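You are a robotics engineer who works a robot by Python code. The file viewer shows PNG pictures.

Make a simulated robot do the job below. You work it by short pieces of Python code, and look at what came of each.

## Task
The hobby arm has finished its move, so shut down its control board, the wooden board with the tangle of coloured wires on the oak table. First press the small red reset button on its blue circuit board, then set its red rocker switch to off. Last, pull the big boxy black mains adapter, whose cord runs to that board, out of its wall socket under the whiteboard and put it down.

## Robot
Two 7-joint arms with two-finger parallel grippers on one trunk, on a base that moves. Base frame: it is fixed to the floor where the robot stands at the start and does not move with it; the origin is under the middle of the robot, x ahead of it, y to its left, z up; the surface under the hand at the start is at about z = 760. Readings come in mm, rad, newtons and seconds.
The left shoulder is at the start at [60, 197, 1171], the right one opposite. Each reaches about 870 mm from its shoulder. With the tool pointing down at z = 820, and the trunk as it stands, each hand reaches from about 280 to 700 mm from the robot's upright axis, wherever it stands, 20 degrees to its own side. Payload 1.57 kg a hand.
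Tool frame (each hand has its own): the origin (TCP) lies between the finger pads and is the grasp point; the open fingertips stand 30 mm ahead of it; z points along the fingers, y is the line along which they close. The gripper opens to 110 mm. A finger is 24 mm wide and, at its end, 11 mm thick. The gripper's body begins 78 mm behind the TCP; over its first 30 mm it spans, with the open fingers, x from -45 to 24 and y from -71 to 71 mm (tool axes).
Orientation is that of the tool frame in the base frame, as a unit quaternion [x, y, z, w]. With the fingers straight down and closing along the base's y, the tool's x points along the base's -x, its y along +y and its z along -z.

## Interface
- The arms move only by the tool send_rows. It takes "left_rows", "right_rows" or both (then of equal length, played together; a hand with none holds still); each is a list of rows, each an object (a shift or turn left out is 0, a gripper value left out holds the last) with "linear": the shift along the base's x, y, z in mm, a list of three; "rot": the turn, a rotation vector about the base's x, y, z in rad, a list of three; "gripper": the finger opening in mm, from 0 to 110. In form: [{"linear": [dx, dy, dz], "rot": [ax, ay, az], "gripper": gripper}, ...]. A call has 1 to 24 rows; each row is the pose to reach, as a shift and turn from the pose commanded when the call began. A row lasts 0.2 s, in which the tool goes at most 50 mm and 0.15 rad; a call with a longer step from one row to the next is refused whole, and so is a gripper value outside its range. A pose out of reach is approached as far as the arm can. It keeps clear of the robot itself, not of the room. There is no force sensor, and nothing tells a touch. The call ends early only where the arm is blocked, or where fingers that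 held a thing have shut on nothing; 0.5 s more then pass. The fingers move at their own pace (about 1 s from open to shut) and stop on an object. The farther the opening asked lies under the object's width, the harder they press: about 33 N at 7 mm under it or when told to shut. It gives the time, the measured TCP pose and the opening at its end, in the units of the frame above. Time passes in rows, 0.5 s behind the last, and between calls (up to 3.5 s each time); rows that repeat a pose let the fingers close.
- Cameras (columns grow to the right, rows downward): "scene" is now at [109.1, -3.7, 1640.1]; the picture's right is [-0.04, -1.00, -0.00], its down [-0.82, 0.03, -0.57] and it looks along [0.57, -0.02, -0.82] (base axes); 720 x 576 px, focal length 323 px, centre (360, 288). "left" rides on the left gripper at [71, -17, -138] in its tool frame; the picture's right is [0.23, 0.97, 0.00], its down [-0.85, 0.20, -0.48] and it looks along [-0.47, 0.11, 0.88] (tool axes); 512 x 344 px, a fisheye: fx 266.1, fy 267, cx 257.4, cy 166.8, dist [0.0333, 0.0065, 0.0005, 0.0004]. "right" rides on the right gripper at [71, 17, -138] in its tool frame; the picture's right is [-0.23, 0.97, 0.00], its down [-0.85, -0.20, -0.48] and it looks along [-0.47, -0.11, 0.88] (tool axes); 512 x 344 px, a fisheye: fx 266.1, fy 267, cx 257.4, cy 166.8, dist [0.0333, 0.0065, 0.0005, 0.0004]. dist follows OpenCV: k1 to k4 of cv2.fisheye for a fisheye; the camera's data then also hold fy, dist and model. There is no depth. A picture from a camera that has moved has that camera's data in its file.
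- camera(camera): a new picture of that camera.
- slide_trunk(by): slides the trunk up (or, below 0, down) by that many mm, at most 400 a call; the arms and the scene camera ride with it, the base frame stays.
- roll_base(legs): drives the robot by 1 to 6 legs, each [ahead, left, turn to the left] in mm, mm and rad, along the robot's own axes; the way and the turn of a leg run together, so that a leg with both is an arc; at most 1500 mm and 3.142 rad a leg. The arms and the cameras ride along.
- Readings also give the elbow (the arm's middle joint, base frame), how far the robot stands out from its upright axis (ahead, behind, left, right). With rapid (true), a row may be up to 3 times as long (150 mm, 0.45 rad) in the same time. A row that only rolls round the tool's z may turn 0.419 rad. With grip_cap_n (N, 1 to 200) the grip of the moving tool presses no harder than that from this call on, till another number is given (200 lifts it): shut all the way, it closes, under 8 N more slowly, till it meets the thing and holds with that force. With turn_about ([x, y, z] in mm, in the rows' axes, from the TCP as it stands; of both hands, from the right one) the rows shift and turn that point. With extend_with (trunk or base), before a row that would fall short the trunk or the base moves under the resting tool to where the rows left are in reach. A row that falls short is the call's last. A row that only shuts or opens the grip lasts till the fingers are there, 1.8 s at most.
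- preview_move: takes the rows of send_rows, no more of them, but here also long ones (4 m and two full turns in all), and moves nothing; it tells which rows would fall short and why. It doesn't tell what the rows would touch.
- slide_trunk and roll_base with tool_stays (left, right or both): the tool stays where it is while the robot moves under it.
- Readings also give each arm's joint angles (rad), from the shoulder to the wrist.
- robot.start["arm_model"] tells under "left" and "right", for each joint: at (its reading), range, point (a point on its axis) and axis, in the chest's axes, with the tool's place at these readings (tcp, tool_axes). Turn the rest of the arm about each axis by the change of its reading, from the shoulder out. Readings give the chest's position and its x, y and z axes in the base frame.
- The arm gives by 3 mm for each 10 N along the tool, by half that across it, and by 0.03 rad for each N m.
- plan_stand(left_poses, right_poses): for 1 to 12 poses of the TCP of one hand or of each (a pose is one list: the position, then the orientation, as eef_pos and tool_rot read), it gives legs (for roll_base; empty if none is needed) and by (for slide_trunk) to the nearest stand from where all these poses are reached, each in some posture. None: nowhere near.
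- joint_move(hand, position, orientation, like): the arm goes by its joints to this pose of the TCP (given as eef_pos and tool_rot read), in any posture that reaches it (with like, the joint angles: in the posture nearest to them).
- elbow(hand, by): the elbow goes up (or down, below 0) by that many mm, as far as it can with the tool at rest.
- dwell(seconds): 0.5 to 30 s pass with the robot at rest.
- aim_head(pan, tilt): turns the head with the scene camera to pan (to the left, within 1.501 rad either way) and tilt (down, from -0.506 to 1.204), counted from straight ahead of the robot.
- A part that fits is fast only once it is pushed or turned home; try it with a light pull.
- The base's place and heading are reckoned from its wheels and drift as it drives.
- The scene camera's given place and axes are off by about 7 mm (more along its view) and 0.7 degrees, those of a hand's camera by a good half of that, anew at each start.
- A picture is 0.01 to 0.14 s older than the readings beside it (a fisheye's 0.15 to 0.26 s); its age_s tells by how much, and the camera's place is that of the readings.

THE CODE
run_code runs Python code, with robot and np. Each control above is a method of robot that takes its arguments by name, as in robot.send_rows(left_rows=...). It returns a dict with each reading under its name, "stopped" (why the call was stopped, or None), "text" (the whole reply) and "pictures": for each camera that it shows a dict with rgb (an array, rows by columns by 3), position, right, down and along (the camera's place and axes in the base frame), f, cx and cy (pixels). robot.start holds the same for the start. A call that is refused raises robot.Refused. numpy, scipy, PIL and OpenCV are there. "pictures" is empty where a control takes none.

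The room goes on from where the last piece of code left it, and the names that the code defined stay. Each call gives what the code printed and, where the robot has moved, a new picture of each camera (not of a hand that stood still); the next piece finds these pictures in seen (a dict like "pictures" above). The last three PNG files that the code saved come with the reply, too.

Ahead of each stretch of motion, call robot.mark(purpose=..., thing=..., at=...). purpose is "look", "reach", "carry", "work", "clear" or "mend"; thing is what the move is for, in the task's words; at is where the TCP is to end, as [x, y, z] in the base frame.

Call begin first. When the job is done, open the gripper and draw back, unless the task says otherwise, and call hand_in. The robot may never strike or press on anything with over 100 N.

Request:
begin()

```text
The code runs in /workdir/runs/start0.
clock: 0.0
left_eef_pos: [434.1, 115.9, 1047.9]
left_tool_rot: [0.001, 1.0, 0.0, -0.001]
left_opening: 110.0
left_joint angles: [-0.236, 0.278, -0.024, 1.974, 0.009, 0.89, 0.208]
left_elbow: [175.6, 170.6, 1457.2]
right_eef_pos: [376.2, -250.8, 1149.4]
right_tool_rot: [0.0, 1.0, 0.0, -0.001]
right_opening: 109.9
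right_joint angles: [0.117, -0.054, -0.045, 2.028, -0.003, 1.166, -0.161]
right_elbow: [77.5, -200.9, 1485.7]
trunk travel left (down, up): [-666.0, 324.0]
robot x, y, heading: [-4.1, -0.0, -0.0]
stands out: [484.0, 320.0, 308.0, 321.0]
chest position: [1.5, -0.2, 1170.3]
chest axes: [[1.0, 0.0, -0.0016], [0.0, 1.0, 0.0004], [0.0016, -0.0004, 1.0]]
head pan, tilt: [-0.038, 0.965]
at 0 s; pictures: scene, right, left
```

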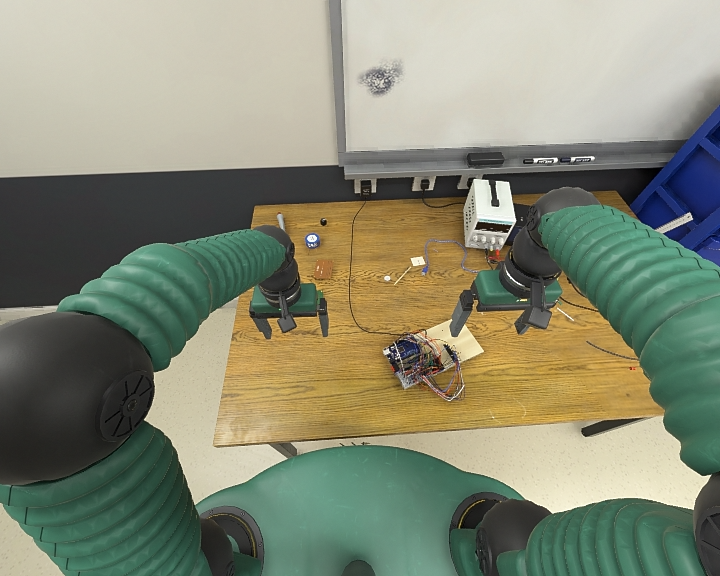

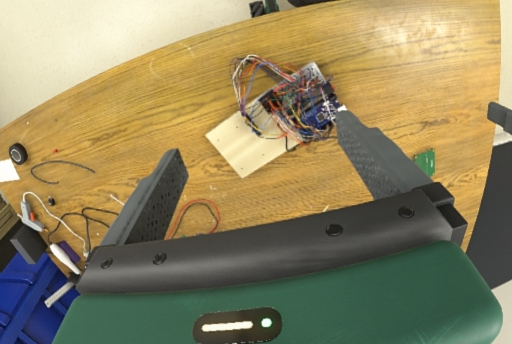

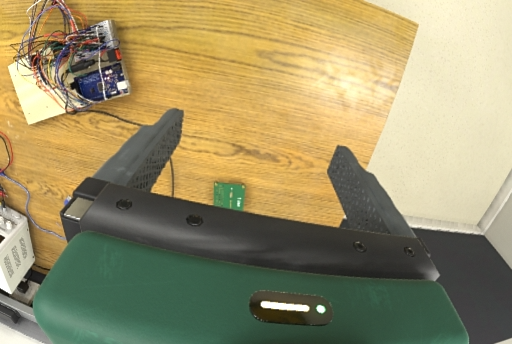

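```python
from PIL import Image
import cv2, json
S=robot.start
print(S.keys())
for k,p in S['pictures'].items():
    print(k,{a:b for a,b in p.items() if a!='rgb'})
def crop(p,box,sc,name):
    im=Image.fromarray(p['rgb']).crop(box)
    im=im.resize((int(im.width*sc),int(im.height*sc)),Image.BICUBIC); im.save(name)
crop(S['pictures']['scene'],(330,150,530,290),6,'a.png')
crop(S['pictures']['scene'],(360,300,500,420),8,'b.png')
crop(S['pictures']['left'],(0,0,170,140),7,'c.png')
print(S['arm_model'])
```

```text
dict_keys(['stopped', 'text', 'clock', 'left_eef_pos', 'left_tool_rot', 'left_opening', 'left_joint angles', 'left_elbow', 'right_eef_pos', 'right_tool_rot', 'right_opening', 'right_joint angles', 'right_elbow', 'trunk travel left (down, up)', 'robot x, y, heading', 'stands out', 'chest position', 'chest axes', 'head pan, tilt', 'pictures', 'arm_model'])
scene {'position': array([ 109.1,   -3.7, 1640.1]), 'right': array([-3.840e-02, -9.993e-01, -4.000e-04]), 'down': array([-0.8223,  0.0318, -0.5682]), 'along': array([ 0.5678, -0.0215, -0.8229]), 'f': 322.6, 'cx': 360.0, 'cy': 288.0, 'age_s': 0.049}
right {'position': array([ 305.1, -232.7, 1286.6]), 'right': array([ 0.2264,  0.9741, -0.0013]), 'down': array([ 0.8555, -0.1982,  0.4783]), 'along': array([ 0.4657, -0.1094, -0.8782]), 'f': 266.1, 'cx': 257.4, 'cy': 166.8, 'fy': 267.0, 'dist': array([0.0333, 0.0065, 0.0005, 0.0004]), 'model': 'fisheye', 'age_s': 0.203}
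left {'position': array([ 364.1,   98.7, 1186.8]), 'right': array([-0.2265,  0.974 ,  0.0012]), 'down': array([0.8561, 0.1986, 0.477 ]), 'along': array([ 0.4643,  0.1091, -0.8789]), 'f': 266.1, 'cx': 257.4, 'cy': 166.8, 'fy': 267.0, 'dist': array([0.0333, 0.0065, 0.0005, 0.0004]), 'model': 'fisheye', 'age_s': 0.225}
{'left': {'at': [-0.23562, 0.27803, -0.02391, 1.97344, 0.0082, 0.88977, 0.20752], 'range': [[-2.25147, 2.25147], [-0.31416, 2.70526], [-2.56563, 2.56563], [0.03491, 2.56563], [-2.86234, 2.86234], [-2.00713, 2.00713], [-3.00197, 3.00197]], 'point': [[58.3, 197.6, -99.0], [58.1, 197.7, 1.0], [82.8, 191.7, 90.6], [173.9, 170.8, 290.1], [271.0, 150.0, 255.6], [431.2, 116.3, 123.5], [431.4, 116.2, 53.5]], 'axis': [[-0.0016, 0.0004, 1.0], [0.2335, 0.9724, 0.0], [-0.2653, 0.0637, -0.9621], [0.2111, 0.9774, 0.0065], [-0.7616, 0.1603, 0.6279], [0.206, 0.9785, 0.0001], [-0.0022, 0.0004, 1.0]], 'slides': [False, False, False, False, False, False, False], 'tcp': [431.8, 116.2, -119.5], 'tool_axes': [[-1.0, 0.0, -0.0022], [0.0, 1.0, -0.0004], [0.0022, -0.0004, -1.0]]}, 'right': {'at': [0.11676, -0.05341, -0.04555, 2.02877, -0.00297, 1.16571, -0.16092], 'range': [[-2.25147, 2.25147], [-0.31416, 2.70526], [-2.56563, 2.56563], [0.03491, 2.56563], [-2.86234, 2.86234], [-2.00713, 2.00713], [-3.00197, 3.00197]], 'point': [[58.3, -196.7, -98.9], [58.1, -196.7, 1.1], [53.0, -196.1, 94.2], [76.1, -200.4, 313.2], [179.7, -217.3, 307.1], [370.7, -248.4, 224.6], [370.9, -248.4, 154.6]], 'axis': [[0.0016, -0.0004, -1.0], [0.1164, 0.9932, -0.0002], [-0.0547, 0.0066, 0.9985], [0.1614, 0.9869, 0.0023], [0.908, -0.1476, -0.392], [0.1603, 0.9871, -0.0005], [0.0022, -0.0008, -1.0]], 'slides': [False, False, False, False, False, False, False], 'tcp': [371.2, -248.6, -18.4], 'tool_axes': [[-1.0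, 0.0, -0.0022], [0.0, 1.0, -0.0008], [0.0022, -0.0008, -1.0]]}}
at 0 s; pictures: a.png, b.png, c.png
```

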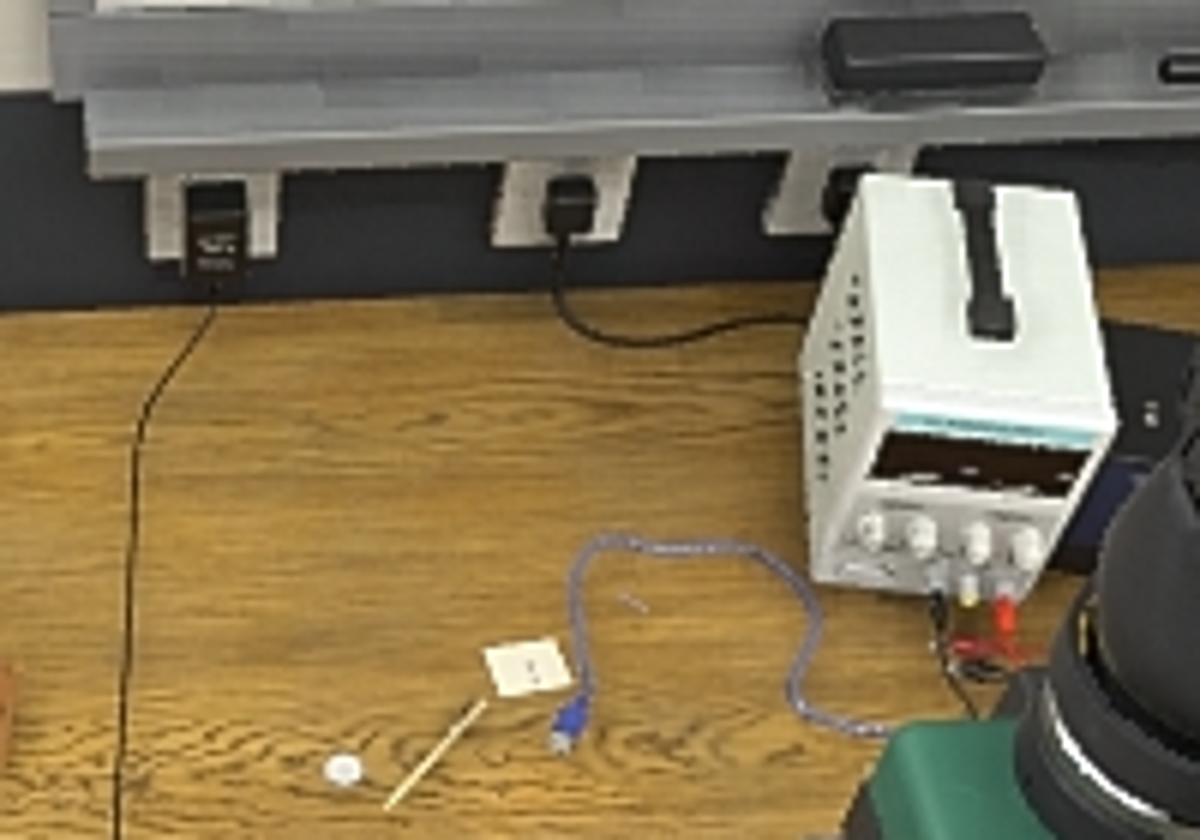

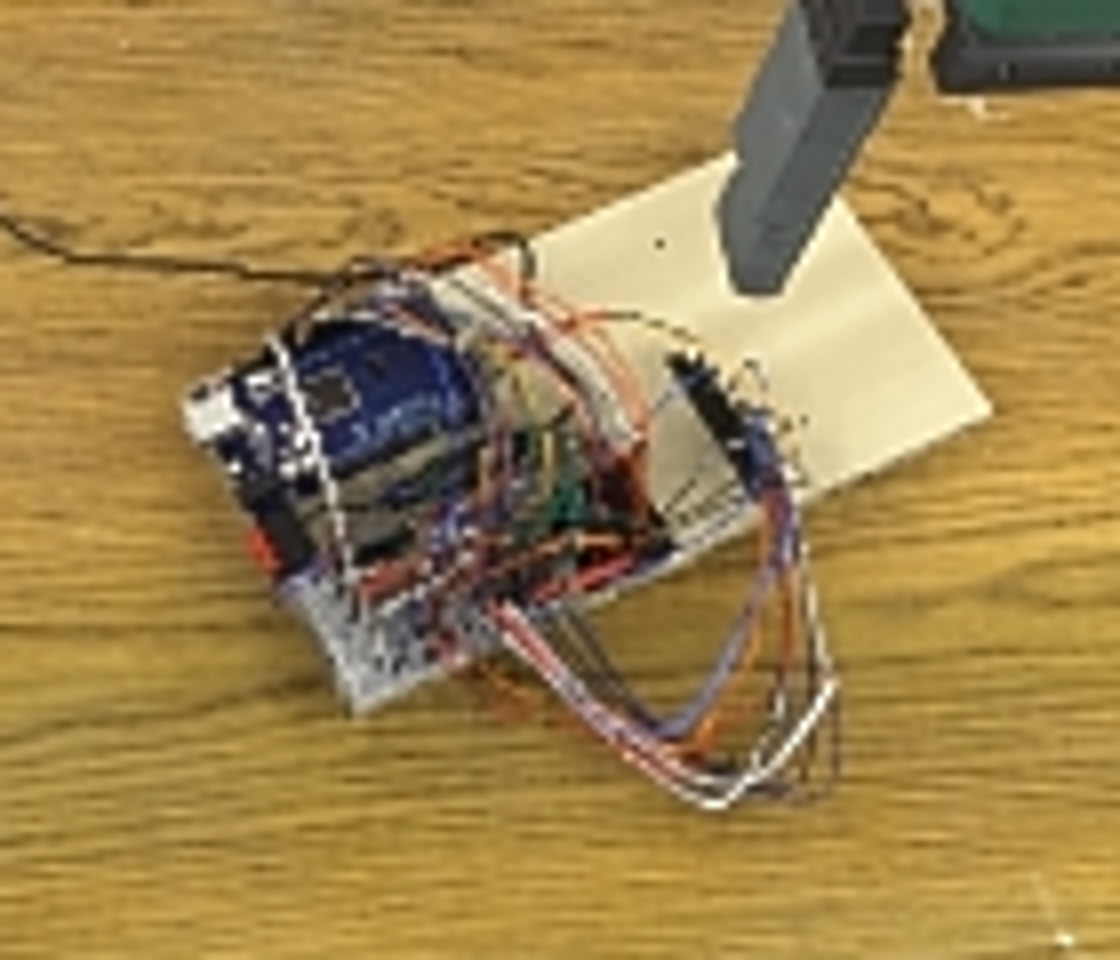

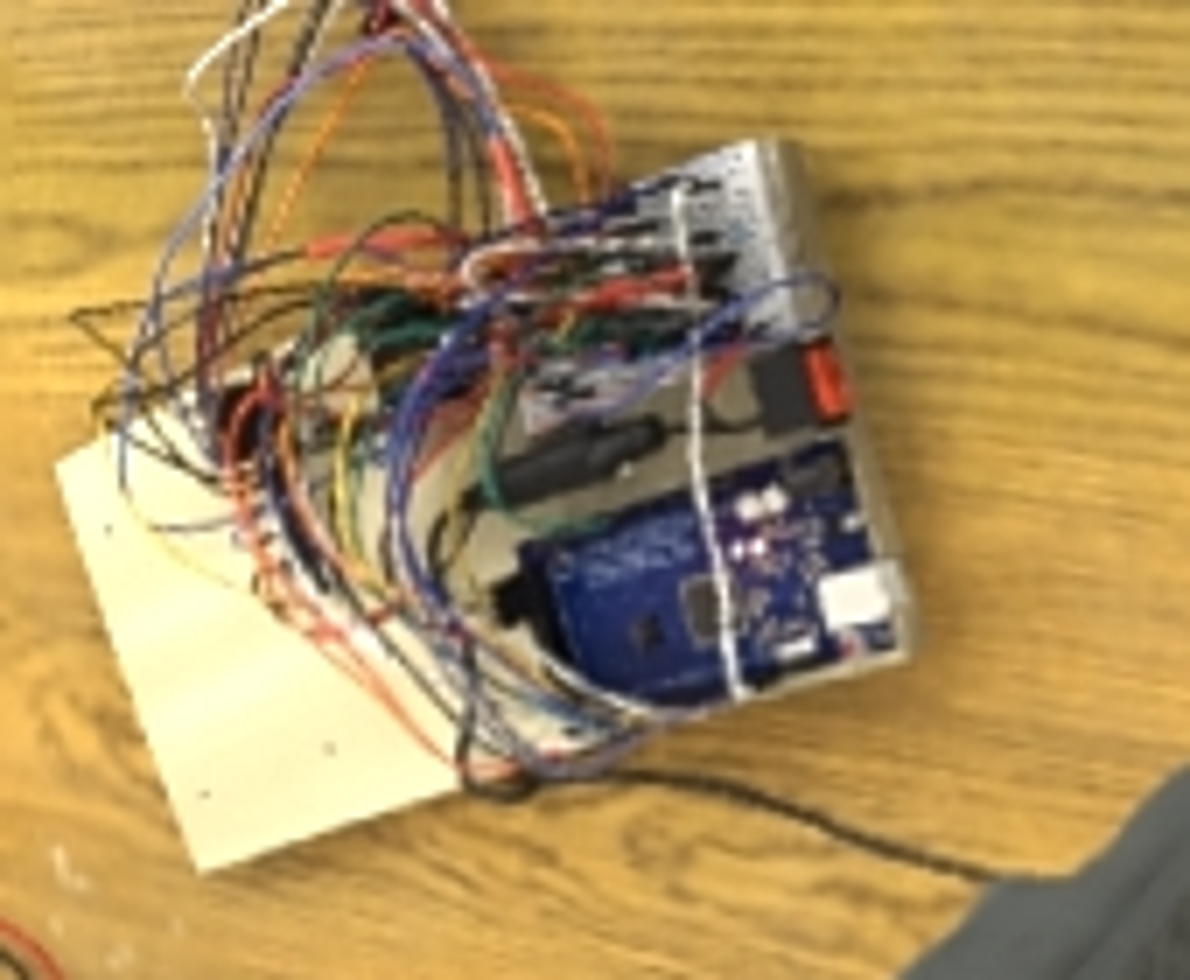

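```python
from scipy.spatial.transform import Rotation as Rot
def ray(p,u,v):
    if p.get('model')=='fisheye':
        x=(u-p['cx'])/p['f']; y=(v-p['cy'])/p['fy']
        td=np.hypot(x,y); t=td; k=p['dist']
        for _ in range(20):
            t=td/(1+k[0]*t**2+k[1]*t**4+k[2]*t**6+k[3]*t**8)
        s=np.sin(t)/max(td,1e-9); d=np.array([x*s,y*s,np.cos(t)])
    else:
        d=np.array([(u-p['cx'])/p['f'],(v-p['cy'])/p['f'],1]); d/=np.linalg.norm(d)
    return np.array(p['position'],float), d[0]*np.array(p['right'])+d[1]*np.array(p['down'])+d[2]*np.array(p['along'])
def proj(p,X):
    r=np.array(X,float)-p['position']; d=np.array([r@p['right'],r@p['down'],r@p['along']])
    if p.get('model')=='fisheye':
        h=np.hypot(d[0],d[1]); t=np.arctan2(h,d[2]); k=p['dist']
        td=t*(1+k[0]*t**2+k[1]*t**4+k[2]*t**6+k[3]*t**8)
        return np.array([p['cx']+p['f']*td*d[0]/h,p['cy']+p['fy']*td*d[1]/h])
    return np.array([p['cx']+p['f']*d[0]/d[2],p['cy']+p['f']*d[1]/d[2]])
def onz(p,u,v,z):
    o,d=ray(p,u,v); return o+d*(z-o[2])/d[2]
def onx(p,u,v,x):
    o,d=ray(p,u,v); return o+d*(x-o[0])/d[0]
def tri(obs):
    A=np.zeros((3,3));b=np.zeros(3);R=[]
    for p,u,v in obs:
        o,d=ray(p,u,v);M=np.eye(3)-np.outer(d,d);A+=M;b+=M@o;R.append((o,M))
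    X=np.linalg.solve(A,b)
    return X.round(1),[round(float(np.linalg.norm(M@(X-o))),1) for o,M in R]
P0=S['pictures']
crop(P0['right'],(200,40,370,190),7,'a.png')
crop(P0['left'],(90,35,145,105),14,'b.png')
crop(P0['scene'],(378,335,422,392),18,'c.png')
sc,L,R=P0['scene'],P0['left'],P0['right']
print('usb',tri([(sc,386,351.7),(L,121.8,85)]))
print('rocker',tri([(sc,392.3,368.3),(L,117.6,54)]))
print('corner',tri([(sc,483.5,350.8),(L,7.5,66),(R,205,135)]))
print('corner',tri([(L,28.5,124),(R,243,178)]))
for uv in [(214,446),(254,206),(660,415),(615,190),(365,200)]: print(uv,onz(sc,*uv,760))
```

```text
usb (array([472.7, -90.5, 800.7]), [2.4, 2.4])
rocker (array([ 426.3, -104.5,  794.9]), [2.4, 2.4])
corner (array([ 475.1, -379.9,  775. ]), [7.0, 2.1, 6.3])
corner (array([ 594.2, -334.2,  774.3]), [2.7, 2.7])
(214, 446) [254.93546559 353.07867982 760.        ]
(254, 206) [1133.33519227  383.92966743  760.        ]
(660, 415) [ 284.26111351 -792.43702085  760.        ]
(615, 190) [ 1174.03648392 -1114.3767389    760.        ]
(365, 200) [1152.07229865  -63.86940191  760.        ]
at 0 s; pictures: a.png, b.png, c.png
```

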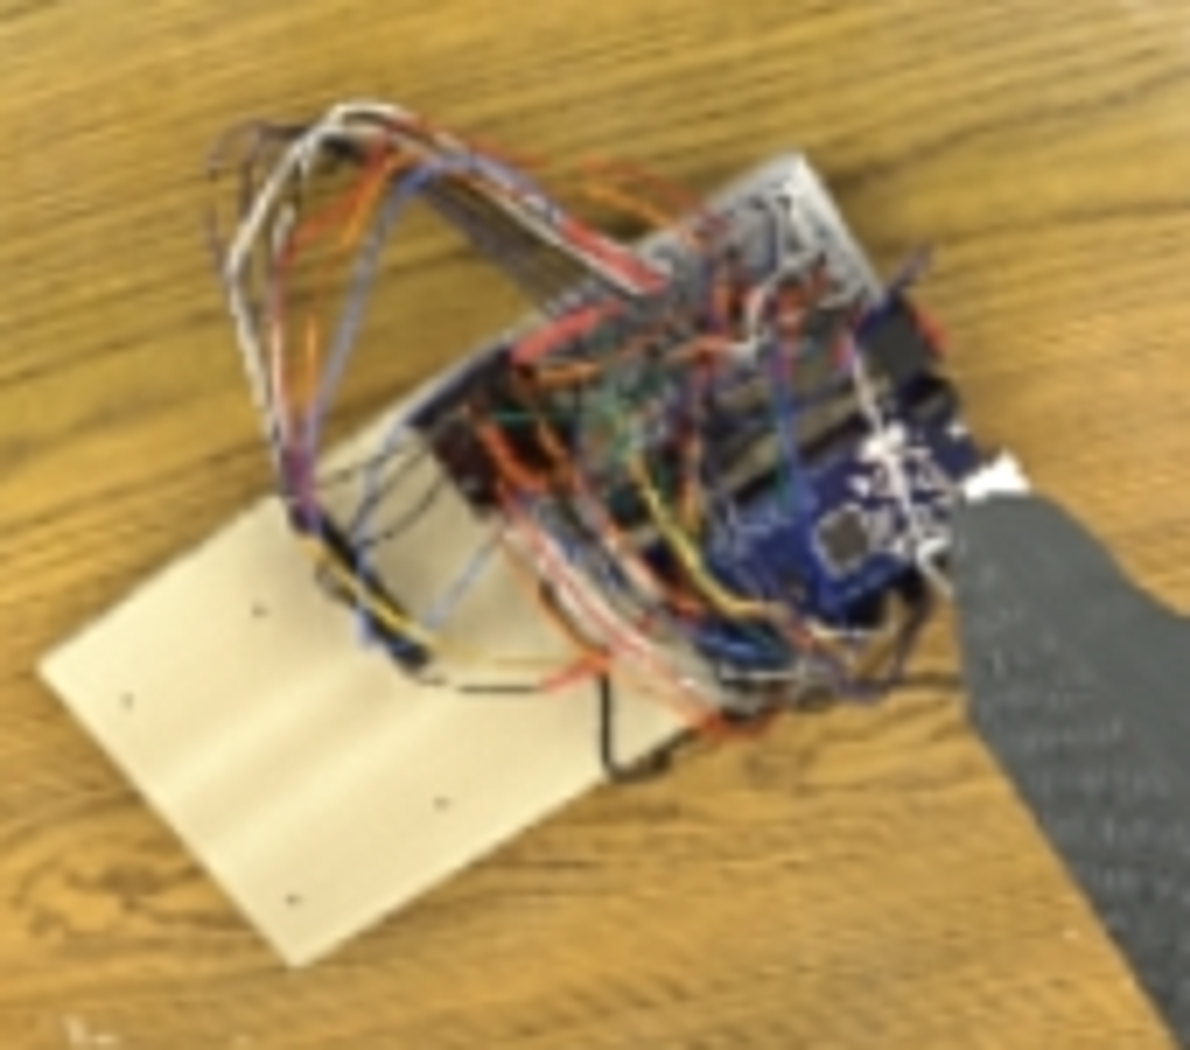

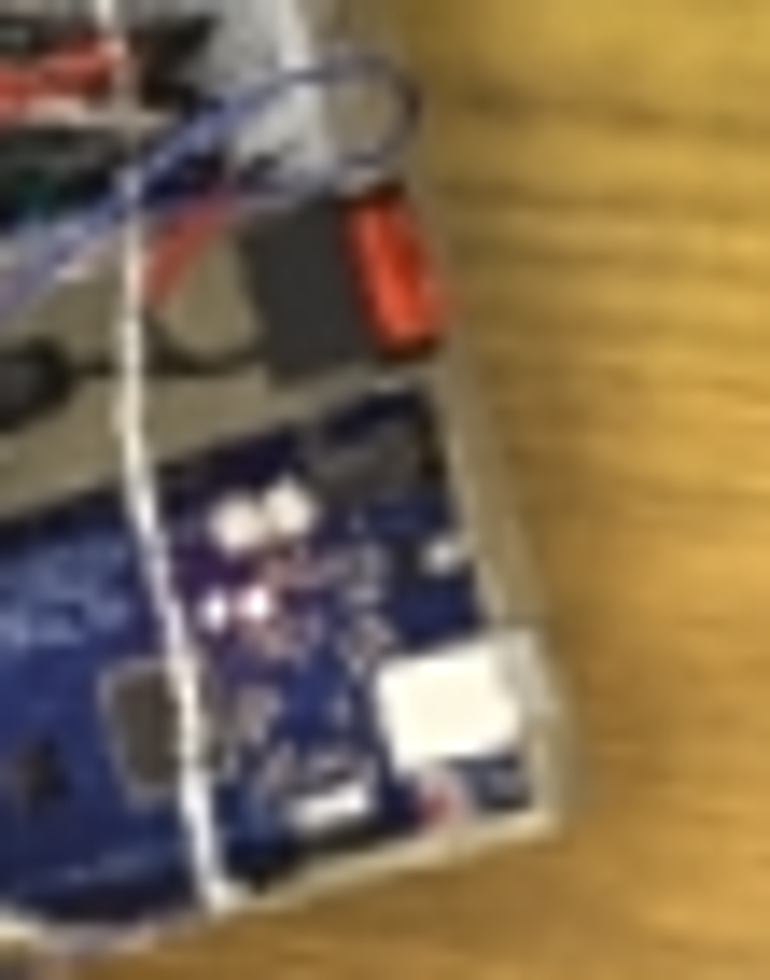

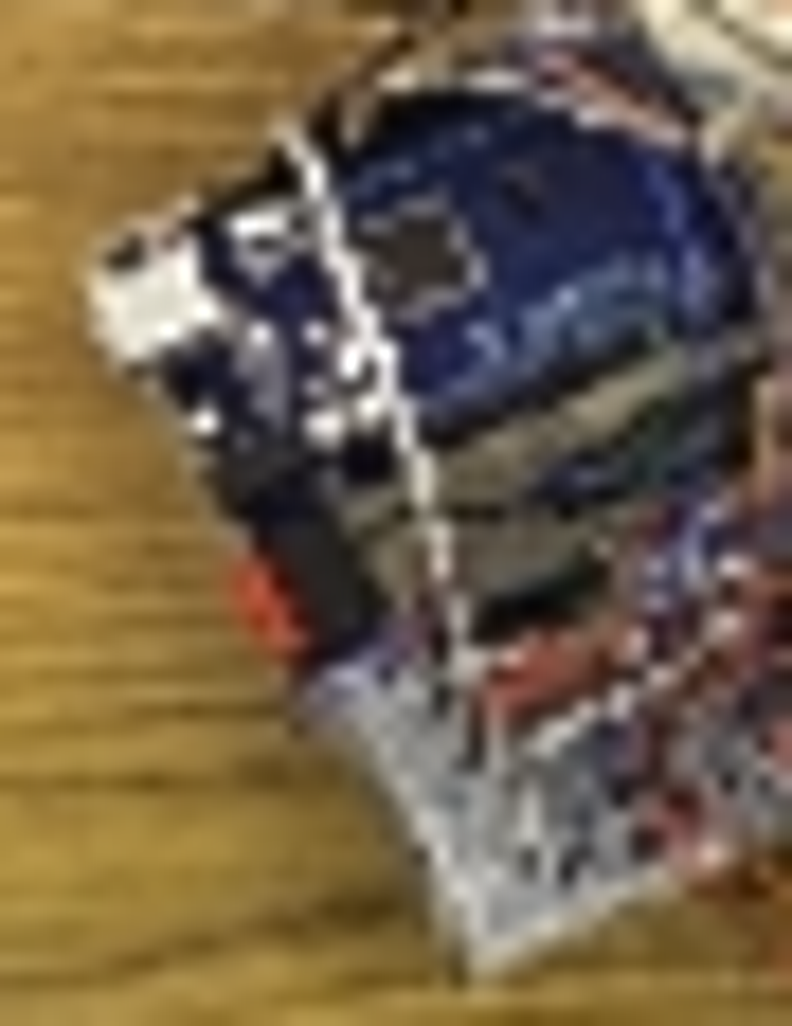

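```python
crop(P0['left'],(80,90,220,210),8,'a.png')
crop(P0['left'],(300,130,440,250),8,'b.png')
crop(P0['scene'],(235,270,345,350),10,'c.png')
print(onz(L,121,92.3,793))
def frame(x,z):
    z=np.array(z,float);z/=np.linalg.norm(z);x=np.array(x,float);x-=z*(x@z);x/=np.linalg.norm(x)
    return Rot.from_matrix(np.c_[x,np.cross(z,x),z])
st={'left':(np.array(S['left_eef_pos']),Rot.from_quat(S['left_tool_rot'])),'right':(np.array(S['right_eef_pos']),Rot.from_quat(S['right_tool_rot']))}
def mkrows(hand,wps,v=35,w=0.11,grip=None,nmin=3):
    # wps: list of (pos,Rot); one flowing path with eased ends
    p0,r0=st[hand]; pts=[(p0,r0)]+[(np.array(p,float),r) for p,r in wps]
    c=[0]
    for (a,ra),(b,rb) in zip(pts,pts[1:]):
        c.append(c[-1]+max(np.linalg.norm(b-a)/v,(rb*ra.inv()).magnitude()/w,1e-6))
    n=min(24,max(nmin,int(np.ceil(c[-1]*1.3))))
    rows=[]
    for i in range(1,n+1):
        u=i/n; a=0.22
        s=(u*u/(2*a) if u<a else (u-a/2 if u<1-a else 1-a-(1-u)**2/(2*a)))/(1-a)*c[-1]
        k=min(len(pts)-2,max(0,np.searchsorted(c,s)-1)); f=min(1,(s-c[k])/(c[k+1]-c[k]))
        p=pts[k][0]+(pts[k+1][0]-pts[k][0])*f
        r=Rot.from_rotvec((pts[k+1][1]*pts[k][1].inv()).as_rotvec()*f)*pts[k][1]
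        row={'linear':[float(x) for x in p-p0],'rot':[float(x) for x in (r*r0.inv()).as_rotvec()]}
        if grip is not None: row['gripper']=grip
        rows.append(row)
    return rows
last=S
def go(hand,wps,v=35,w=0.11,grip=None,nmin=3,**kw):
    global last
    rows=mkrows(hand,wps,v,w,grip,nmin)
    last=robot.send_rows(**{hand+'_rows':rows},**kw)
    st[hand]=(np.array(wps[-1][0],float),wps[-1][1])
    print('stopped',last['stopped'],'| cmd',st[hand][0].round(1),'meas',last[hand+'_eef_pos'],'roterr',(Rot.from_quat(last[hand+'_tool_rot'])*st[hand][1].inv()).as_rotvec().round(3),'open',last[hand+'_opening'])
    return last
n=np.array([-0.36,0.933,0]);t=np.array([0.933,0.36,0]);Z=np.array([0,0,1.])
R1=frame(n,-Z)
print(robot.preview_move(left_rows=mkrows('left',[([485,-45,900],R1),([495,-85,823],R1)]))['text'])
```

```text
[489.53744513 -96.38425204 793.        ]
every row is in reach
at 0 s; pictures: scene, a.png, b.png, c.png
```

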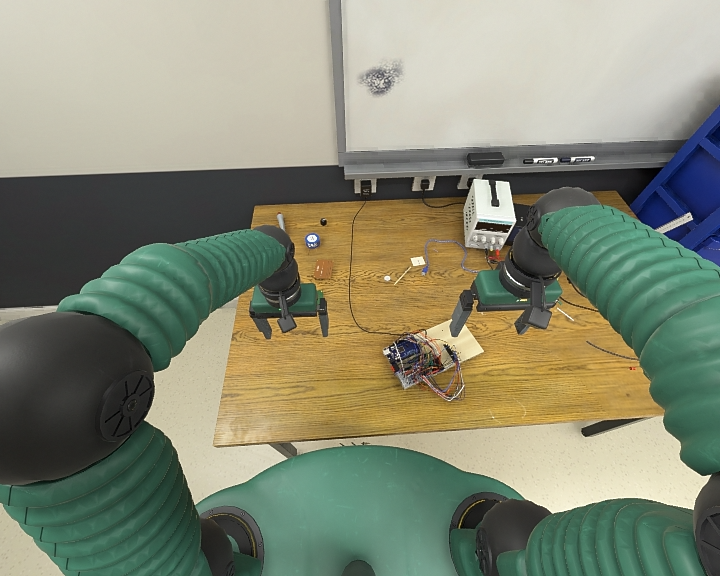

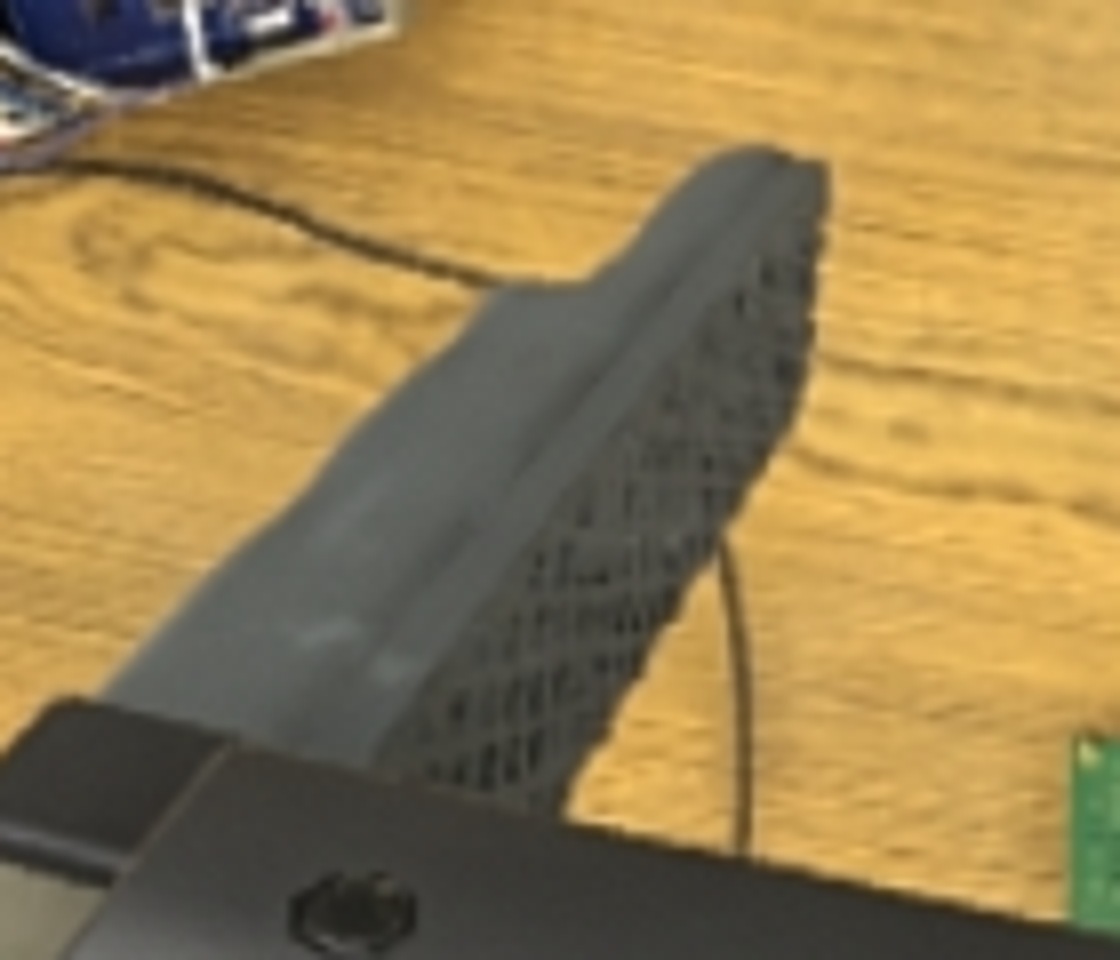

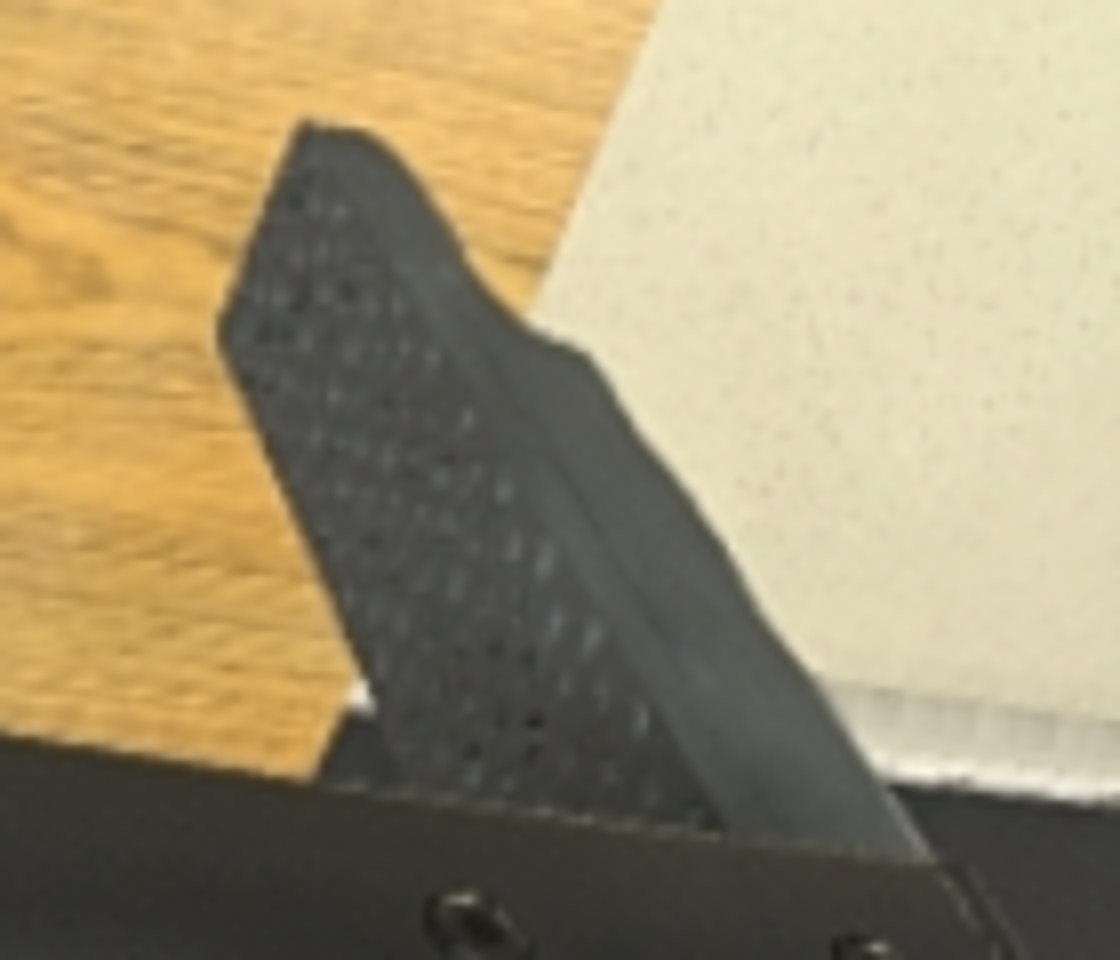

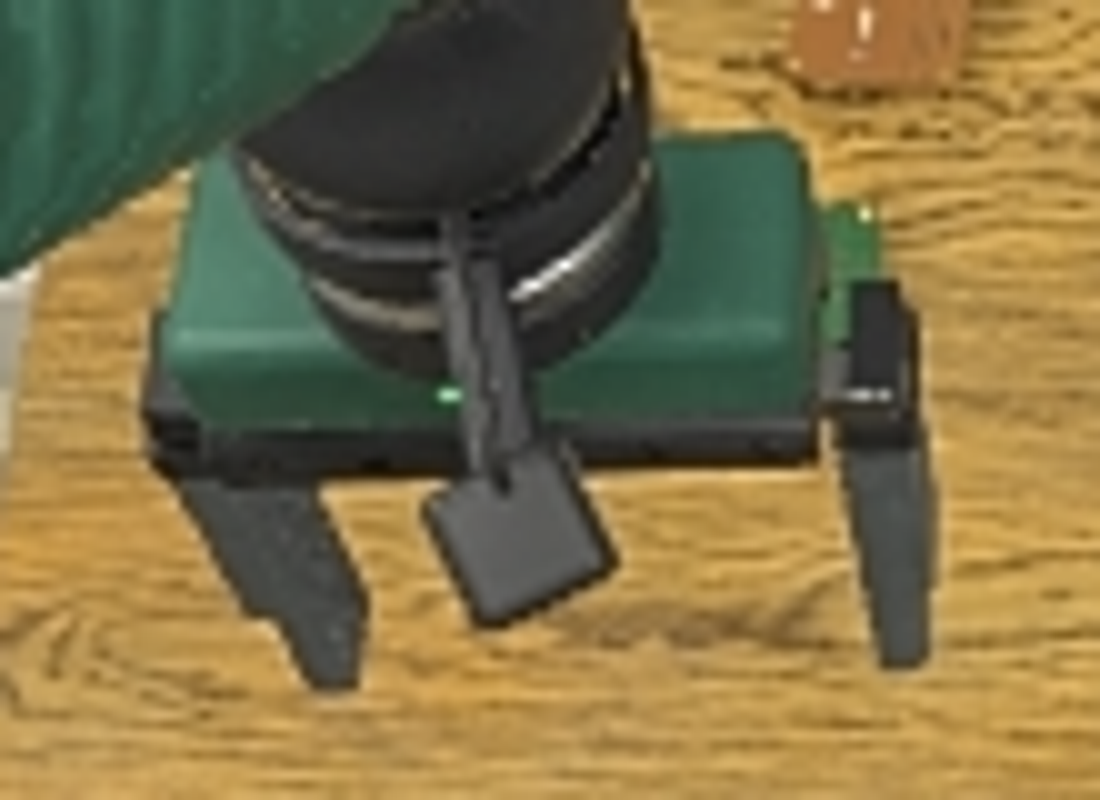

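```python
B=np.array([489,-96,793.])
p=B+12*t+18*n; p[2]=885
robot.mark(purpose='reach',thing='small red reset button',at=[float(x) for x in p])
go('left',[(p,R1)],grip=0)
P1=robot.camera(camera='left')['pictures']['left']
crop(P1,(130,20,390,200),5,'a.png')
```

```text
stopped None | cmd [493.7 -74.9 885. ] meas [494.0, -75.0, 886.2] roterr [-0.006 -0.001  0.007] open 0.0
at 4 s; pictures: scene, left, a.png
```

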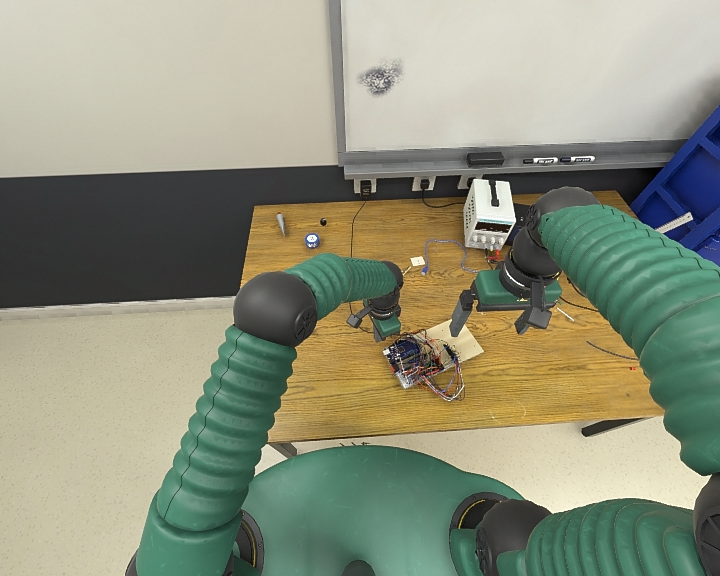

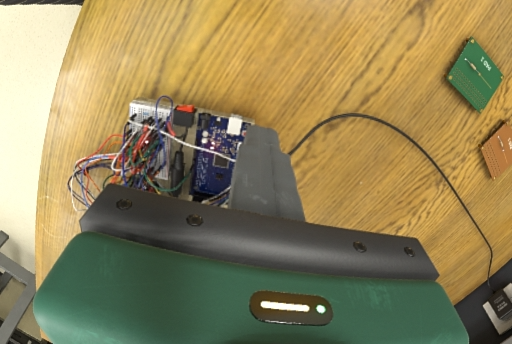

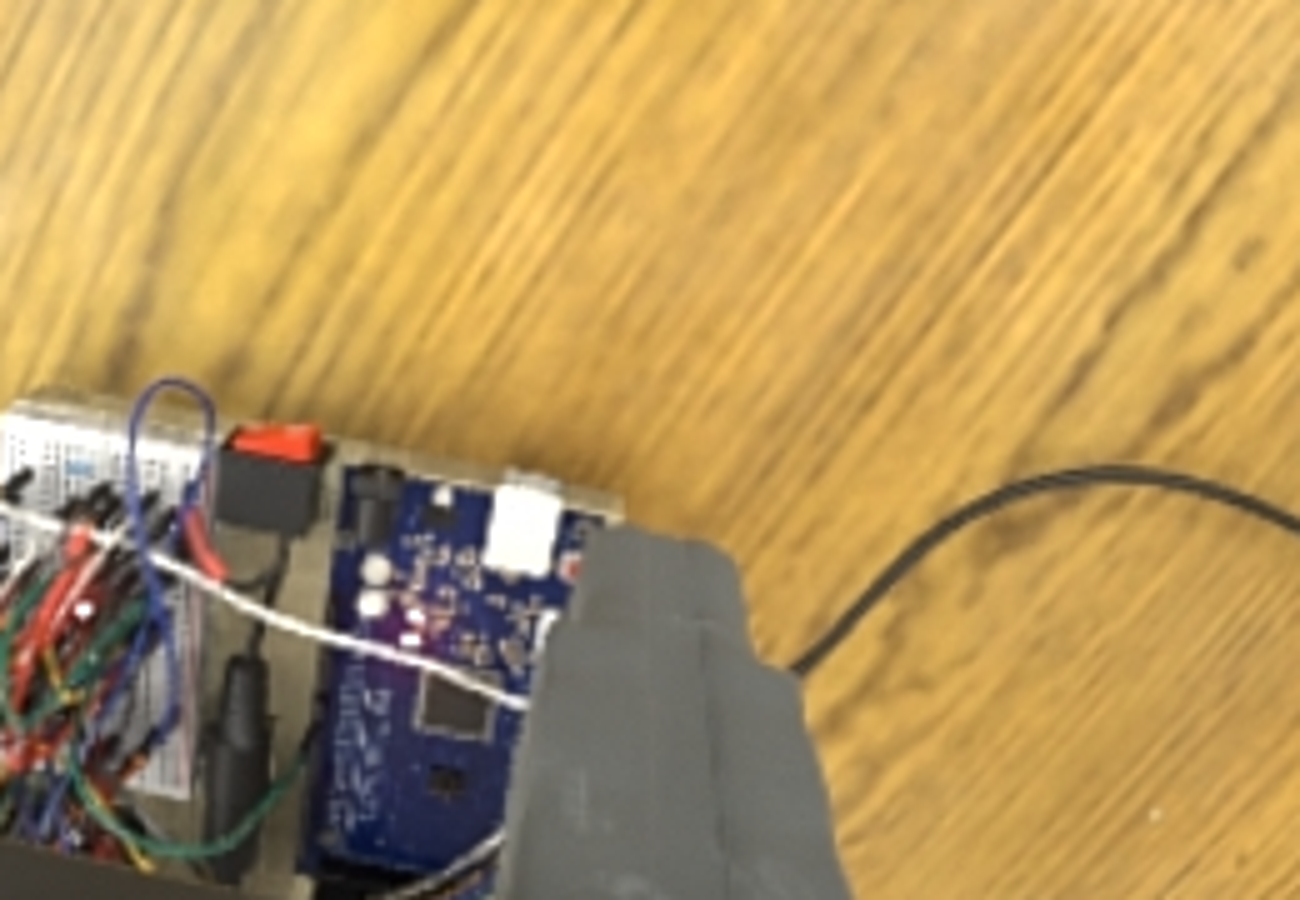

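```python
from PIL import ImageDraw
def snap(cam,k=3):
    rs=[robot.camera(camera=cam) for _ in range(k)]
    p=dict(rs[-1]['pictures'][cam]); p['rgb']=np.mean([r['pictures'][cam]['rgb'].astype(float) for r in rs],0).round().astype(np.uint8)
    if cam!='scene':
        p['tp']=np.array(rs[-1][cam+'_eef_pos']);p['tr']=Rot.from_quat(rs[-1][cam+'_tool_rot'])
    return p
def gcrop(p,box,sc,name,pts=[],step=10,gamma=1):
    a=(255*(p['rgb']/255.)**gamma).astype(np.uint8)
    im=Image.fromarray(a).crop(box); im=im.resize((im.width*sc,im.height*sc),Image.BICUBIC); d=ImageDraw.Draw(im)
    for u in range(-(-box[0]//step)*step,box[2],step):
        x=(u-box[0]+.5)*sc; d.line([x,0,x,8],fill=(0,255,255)); d.text((x+2,8),str(u),fill=(0,255,255))
    for v in range(-(-box[1]//step)*step,box[3],step):
        y=(v-box[1]+.5)*sc; d.line([0,y,8,y],fill=(0,255,255)); d.text((10,y-4),str(v),fill=(0,255,255))
    for u,v in pts:
        x=(u-box[0]+.5)*sc;y=(v-box[1]+.5)*sc; d.ellipse([x-3,y-3,x+3,y+3],outline=(0,255,0))
    im.save(name)
P1=snap('left',1)
print(robot.camera(camera='left')['text'])
tips=[proj(P1,P1['tp']+P1['tr'].apply([12,y,z])) for y in(-11,0,11) for z in (30,15,0)]
gcrop(P1,(215,105,295,165),14,'a.png',tips)
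gcrop(P1,(150,88,230,148),14,'b.png')
L['tp']=np.array(S['left_eef_pos']);L['tr']=Rot.from_quat(S['left_tool_rot'])
tips=[proj(L,L['tp']+L['tr'].apply([x,y,30])) for y in(-66,-55,55,66) for x in (12,-12)]
gcrop(L,(140,95,380,195),5,'c.png',tips)
print(np.round(tips,1))
print(P1['tr'].inv().apply(P1['position']-P1['tp']),L['tr'].inv().apply(L['position']-L['tp']))
```

```text
Traceback (most recent call last):
  File "code5", line 19, in <module>
    P1=snap('left',1)
  File "code5", line 7, in snap
    p['tp']=np.array(rs[-1][cam+'_eef_pos']);p['tr']=Rot.from_quat(rs[-1][cam+'_tool_rot'])
                     ~~~~~~^^^^^^^^^^^^^^^^
KeyError: 'left_eef_pos'
at 4 s; pictures: none, as the robot has not moved
```

```python
def snap(cam):
    p=dict(robot.camera(camera=cam)['pictures'][cam])
    if cam!='scene':
        p['tp']=np.array(last[cam+'_eef_pos']);p['tr']=Rot.from_quat(last[cam+'_tool_rot'])
    return p
P1=snap('left')
print(robot.camera(camera='left')['text']); print(last['text'])
tips=[proj(P1,P1['tp']+P1['tr'].apply([12,y,z])) for y in(-11,0,11) for z in (30,15,0)]
gcrop(P1,(215,105,295,165),14,'a.png',tips)
gcrop(P1,(150,88,230,148),14,'b.png')
L['tp']=np.array(S['left_eef_pos']);L['tr']=Rot.from_quat(S['left_tool_rot'])
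tips=[proj(L,L['tp']+L['tr'].apply([x,y,30])) for y in(-66,-55,55,66) for x in (12,-12)]
gcrop(L,(140,95,380,195),5,'c.png',tips)
print(np.round(tips,1))
print(P1['tr'].inv().apply(P1['position']-P1['tp']),L['tr'].inv().apply(L['position']-L['tp']))
```

```text
taken
clock: 4.1
left_eef_pos: [494.0, -75.0, 886.2]
left_tool_rot: [0.563, 0.827, -0.002, 0.002]
left_opening: 0.0
left_joint angles: [-0.401, 0.935, 0.239, 1.459, -0.269, 0.775, -0.457]
left_elbow: [306.4, 84.0, 1326.0]
right_eef_pos: [376.4, -251.2, 1149.5]
right_tool_rot: [0.0, 1.0, 0.001, -0.001]
right_opening: 109.9
right_joint angles: [0.117, -0.054, -0.045, 2.028, -0.003, 1.168, -0.161]
right_elbow: [77.5, -200.9, 1485.7]
left joints allow a turn about the tool's z of: [2.967, -0.524]
trunk travel left (down, up): [-666.0, 324.0]
robot x, y, heading: [-4.1, -0.0, -0.0]
stands out: [554.0, 320.0, 308.0, 321.0]
chest position: [2.8, -0.9, 1171.1]
chest axes: [[1.0, 0.0, -0.002], [0.0, 1.0, 0.001], [0.002, -0.001, 1.0]]
head pan, tilt: [-0.038, 0.965]
[[167.  106. ]
 [164.  138.2]
 [182.5 108.9]
 [178.7 141.2]
 [337.7 143.5]
 [326.5 172.2]
 [351.2 146.9]
 [339.6 175. ]]
[  72.55747852  -18.75771631 -139.18548915] [  70.24311951  -17.34024312 -138.75975688]
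at 4 s; pictures: a.png, b.png, c.png
```

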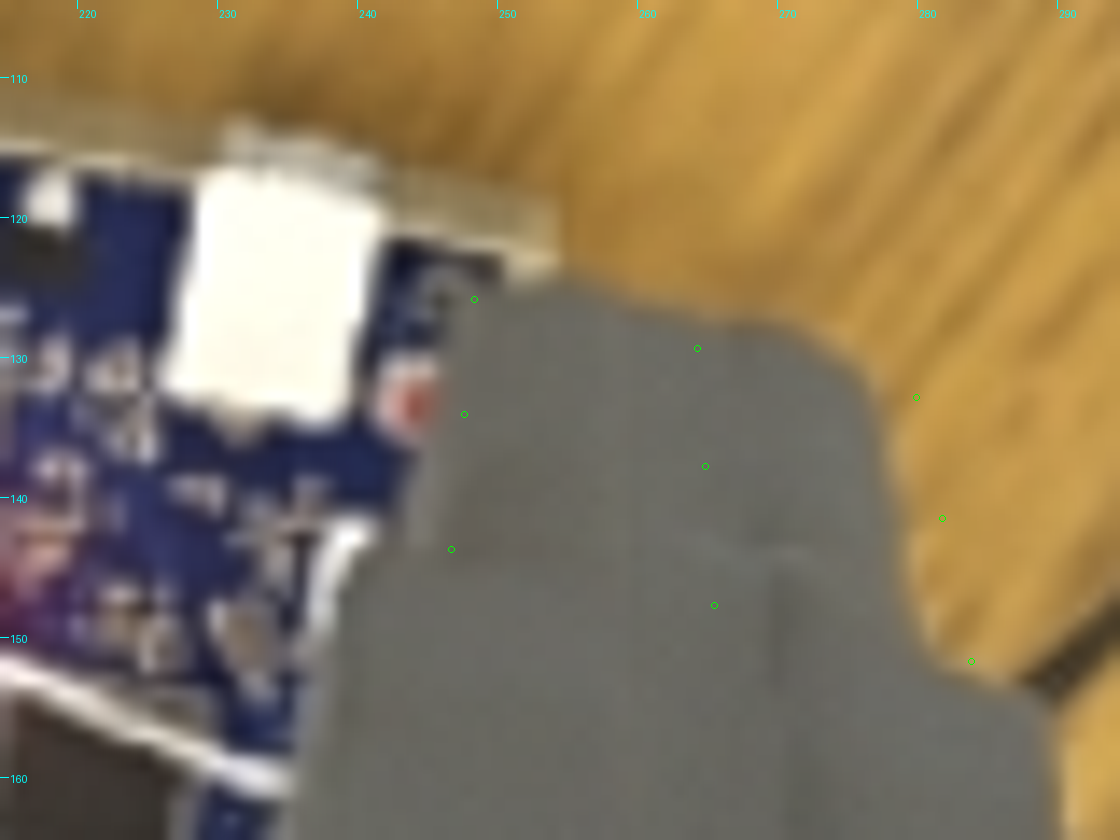

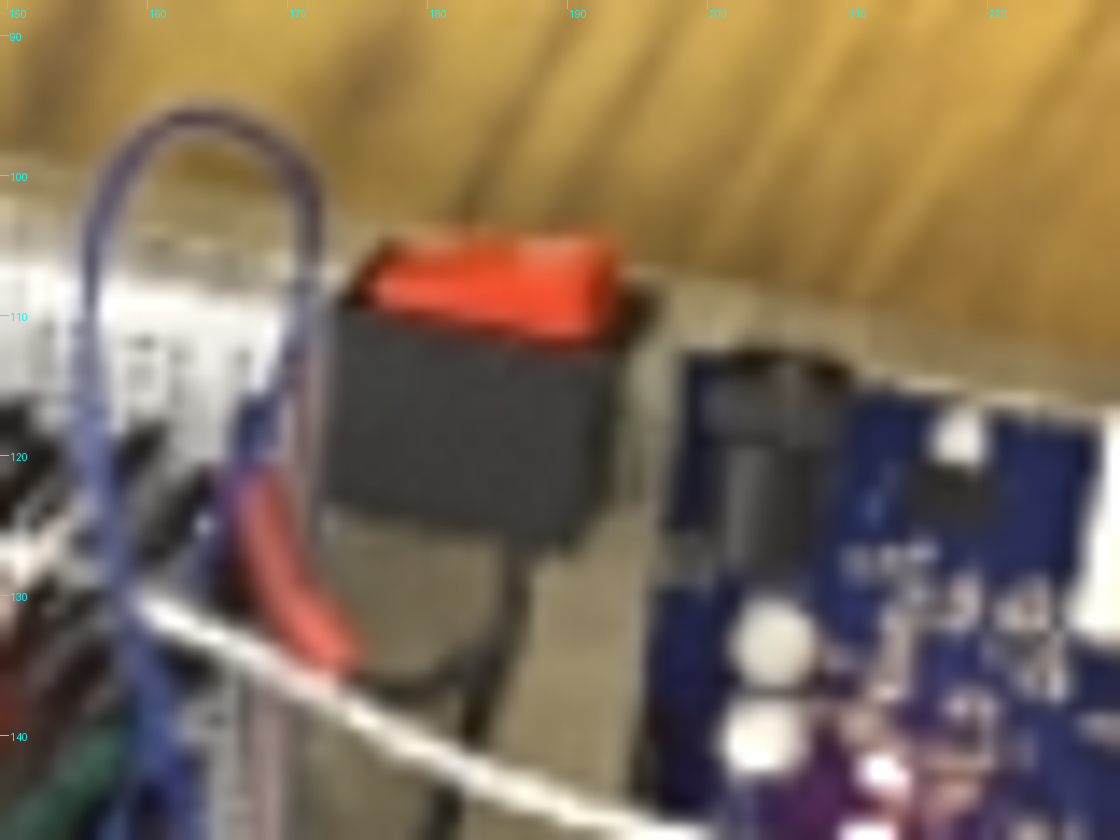

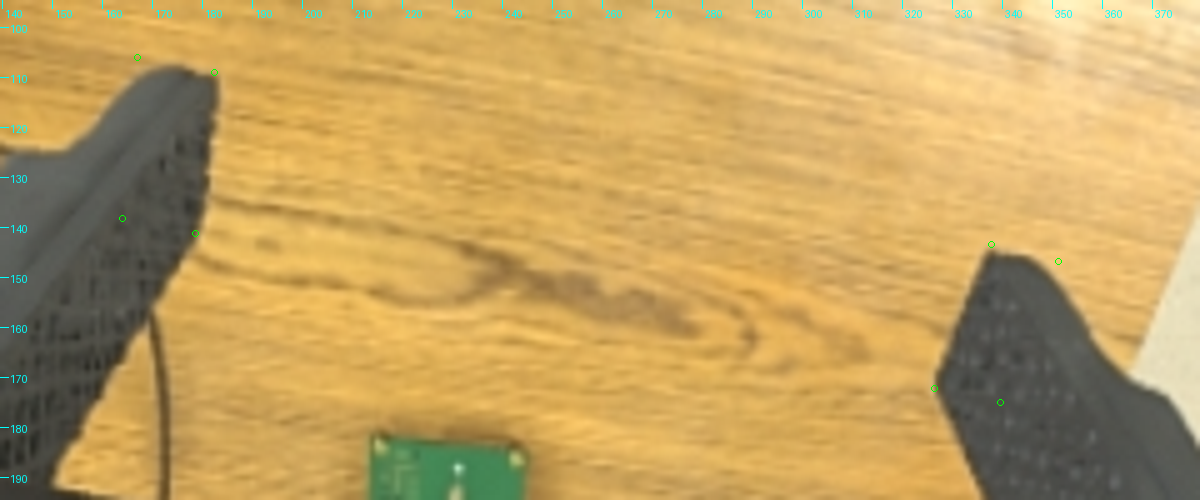

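```python
F={'button':((120.7,91.9),(244.3,133.4)),'capA':((110,70.7),(204.9,133.4)),'capB':((106.5,71.9),(204,140.2)),'led':((107.9,77.6),(212.5,142.5)),'tab':((121.1,74.1),(217.9,118.9)),
'usb_i-':((116.5,82.7),(226.1,132.7)),'usb_i+':((118.1,89.5),(239.1,134.9)),'usb_o-':((124.9,80.8),(228.8,116.6)),'usb_o+':((126.6,87.4),(242,119.1)),
'sw_back+':((109,62),(190,126.5)),'sw_back-':((106.6,50.8),(172.3,123.5)),'rk_top+':((117.5,59.2),(191.3,106.8)),'woodcorner':((128,93),(254,123))}
for k,(a,b) in F.items():
    X,e=tri([(L,*a),(P1,*b)]); print(k,X,e,'t,n',((X-B)@t).round(1),((X-B)@n).round(1))
def camR(p): 
    return Rot.from_matrix(np.c_[p['right'],p['down'],p['along']])
for p in (L,P1): print((p['tr'].inv()*camR(p)).as_matrix().T.round(4))
def ortho(p,c,ex,ey,W,H,res):
    u,v=np.meshgrid((np.arange(W)-W/2)*res,(np.arange(H)-H/2)*res)
    X=np.array(c)+u[...,None]*np.array(ex)+v[...,None]*np.array(ey)
    r=X-p['position']; a,b,cc=r@p['right'],r@p['down'],r@p['along']
    if p.get('model')=='fisheye':
        h=np.hypot(a,b);th=np.arctan2(h,cc);k=p['dist'];td=th*(1+k[0]*th**2+k[1]*th**4+k[2]*th**6+k[3]*th**8)
        mx=p['cx']+p['f']*td*a/h;my=p['cy']+p['fy']*td*b/h
    else: mx=p['cx']+p['f']*a/cc-.5;my=p['cy']+p['f']*b/cc-.5
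    return cv2.remap(p['rgb'],mx.astype('f4'),my.astype('f4'),cv2.INTER_CUBIC)
o=[ortho(p,(480,60,760),(0,-1,0),(-1,0,0),500,600,1) for p in (L,P1,seen['scene'])]
Image.fromarray(np.hstack(o)).save('a.png')
```

```text
button [491.7 -99.5 787. ] [1.0, 1.0] t,n 1.3 -4.2
capA [ 460.3 -124.3  780.8] [1.2, 1.2] t,n -37.0 -16.1
capB [ 463.4 -131.8  779.4] [1.1, 1.1] t,n -36.8 -24.2
led [ 471.8 -127.2  782.7] [0.7, 0.7] t,n -27.3 -22.9
tab [ 463.5 -103.8  780.2] [0.9, 0.9] t,n -26.6 1.9
usb_i- [ 477.3 -109.   785.8] [0.5, 0.5] t,n -15.6 -7.9
usb_i+ [ 487.8 -103.1  789.2] [1.3, 1.3] t,n -3.7 -6.2
usb_o- [470.6 -91.9 790.2] [0.2, 0.2] t,n -15.7 10.4
usb_o+ [481.6 -87.6 790. ] [0.9, 0.9] t,n -3.9 10.5
sw_back+ [ 444.3 -122.5  789.3] [1.2, 1.2] t,n -51.2 -8.6
sw_back- [ 427.6 -132.1  783.3] [0.8, 0.8] t,n -70.3 -11.6
rk_top+ [ 436.2 -100.5  801.4] [1.7, 1.7] t,n -50.9 14.8
woodcorner [493.2 -86.8 784.1] [1.8, 1.8] t,n 7.2 7.1
[[ 2.285e-01  9.735e-01 -7.000e-04]
 [-8.548e-01  2.003e-01 -4.787e-01]
 [-4.659e-01  1.100e-01  8.780e-01]]
[[ 2.265e-01  9.740e-01  7.000e-04]
 [-8.557e-01  1.993e-01 -4.775e-01]
 [-4.652e-01  1.075e-01  8.786e-01]]
at 4 s; pictures: a.png
```

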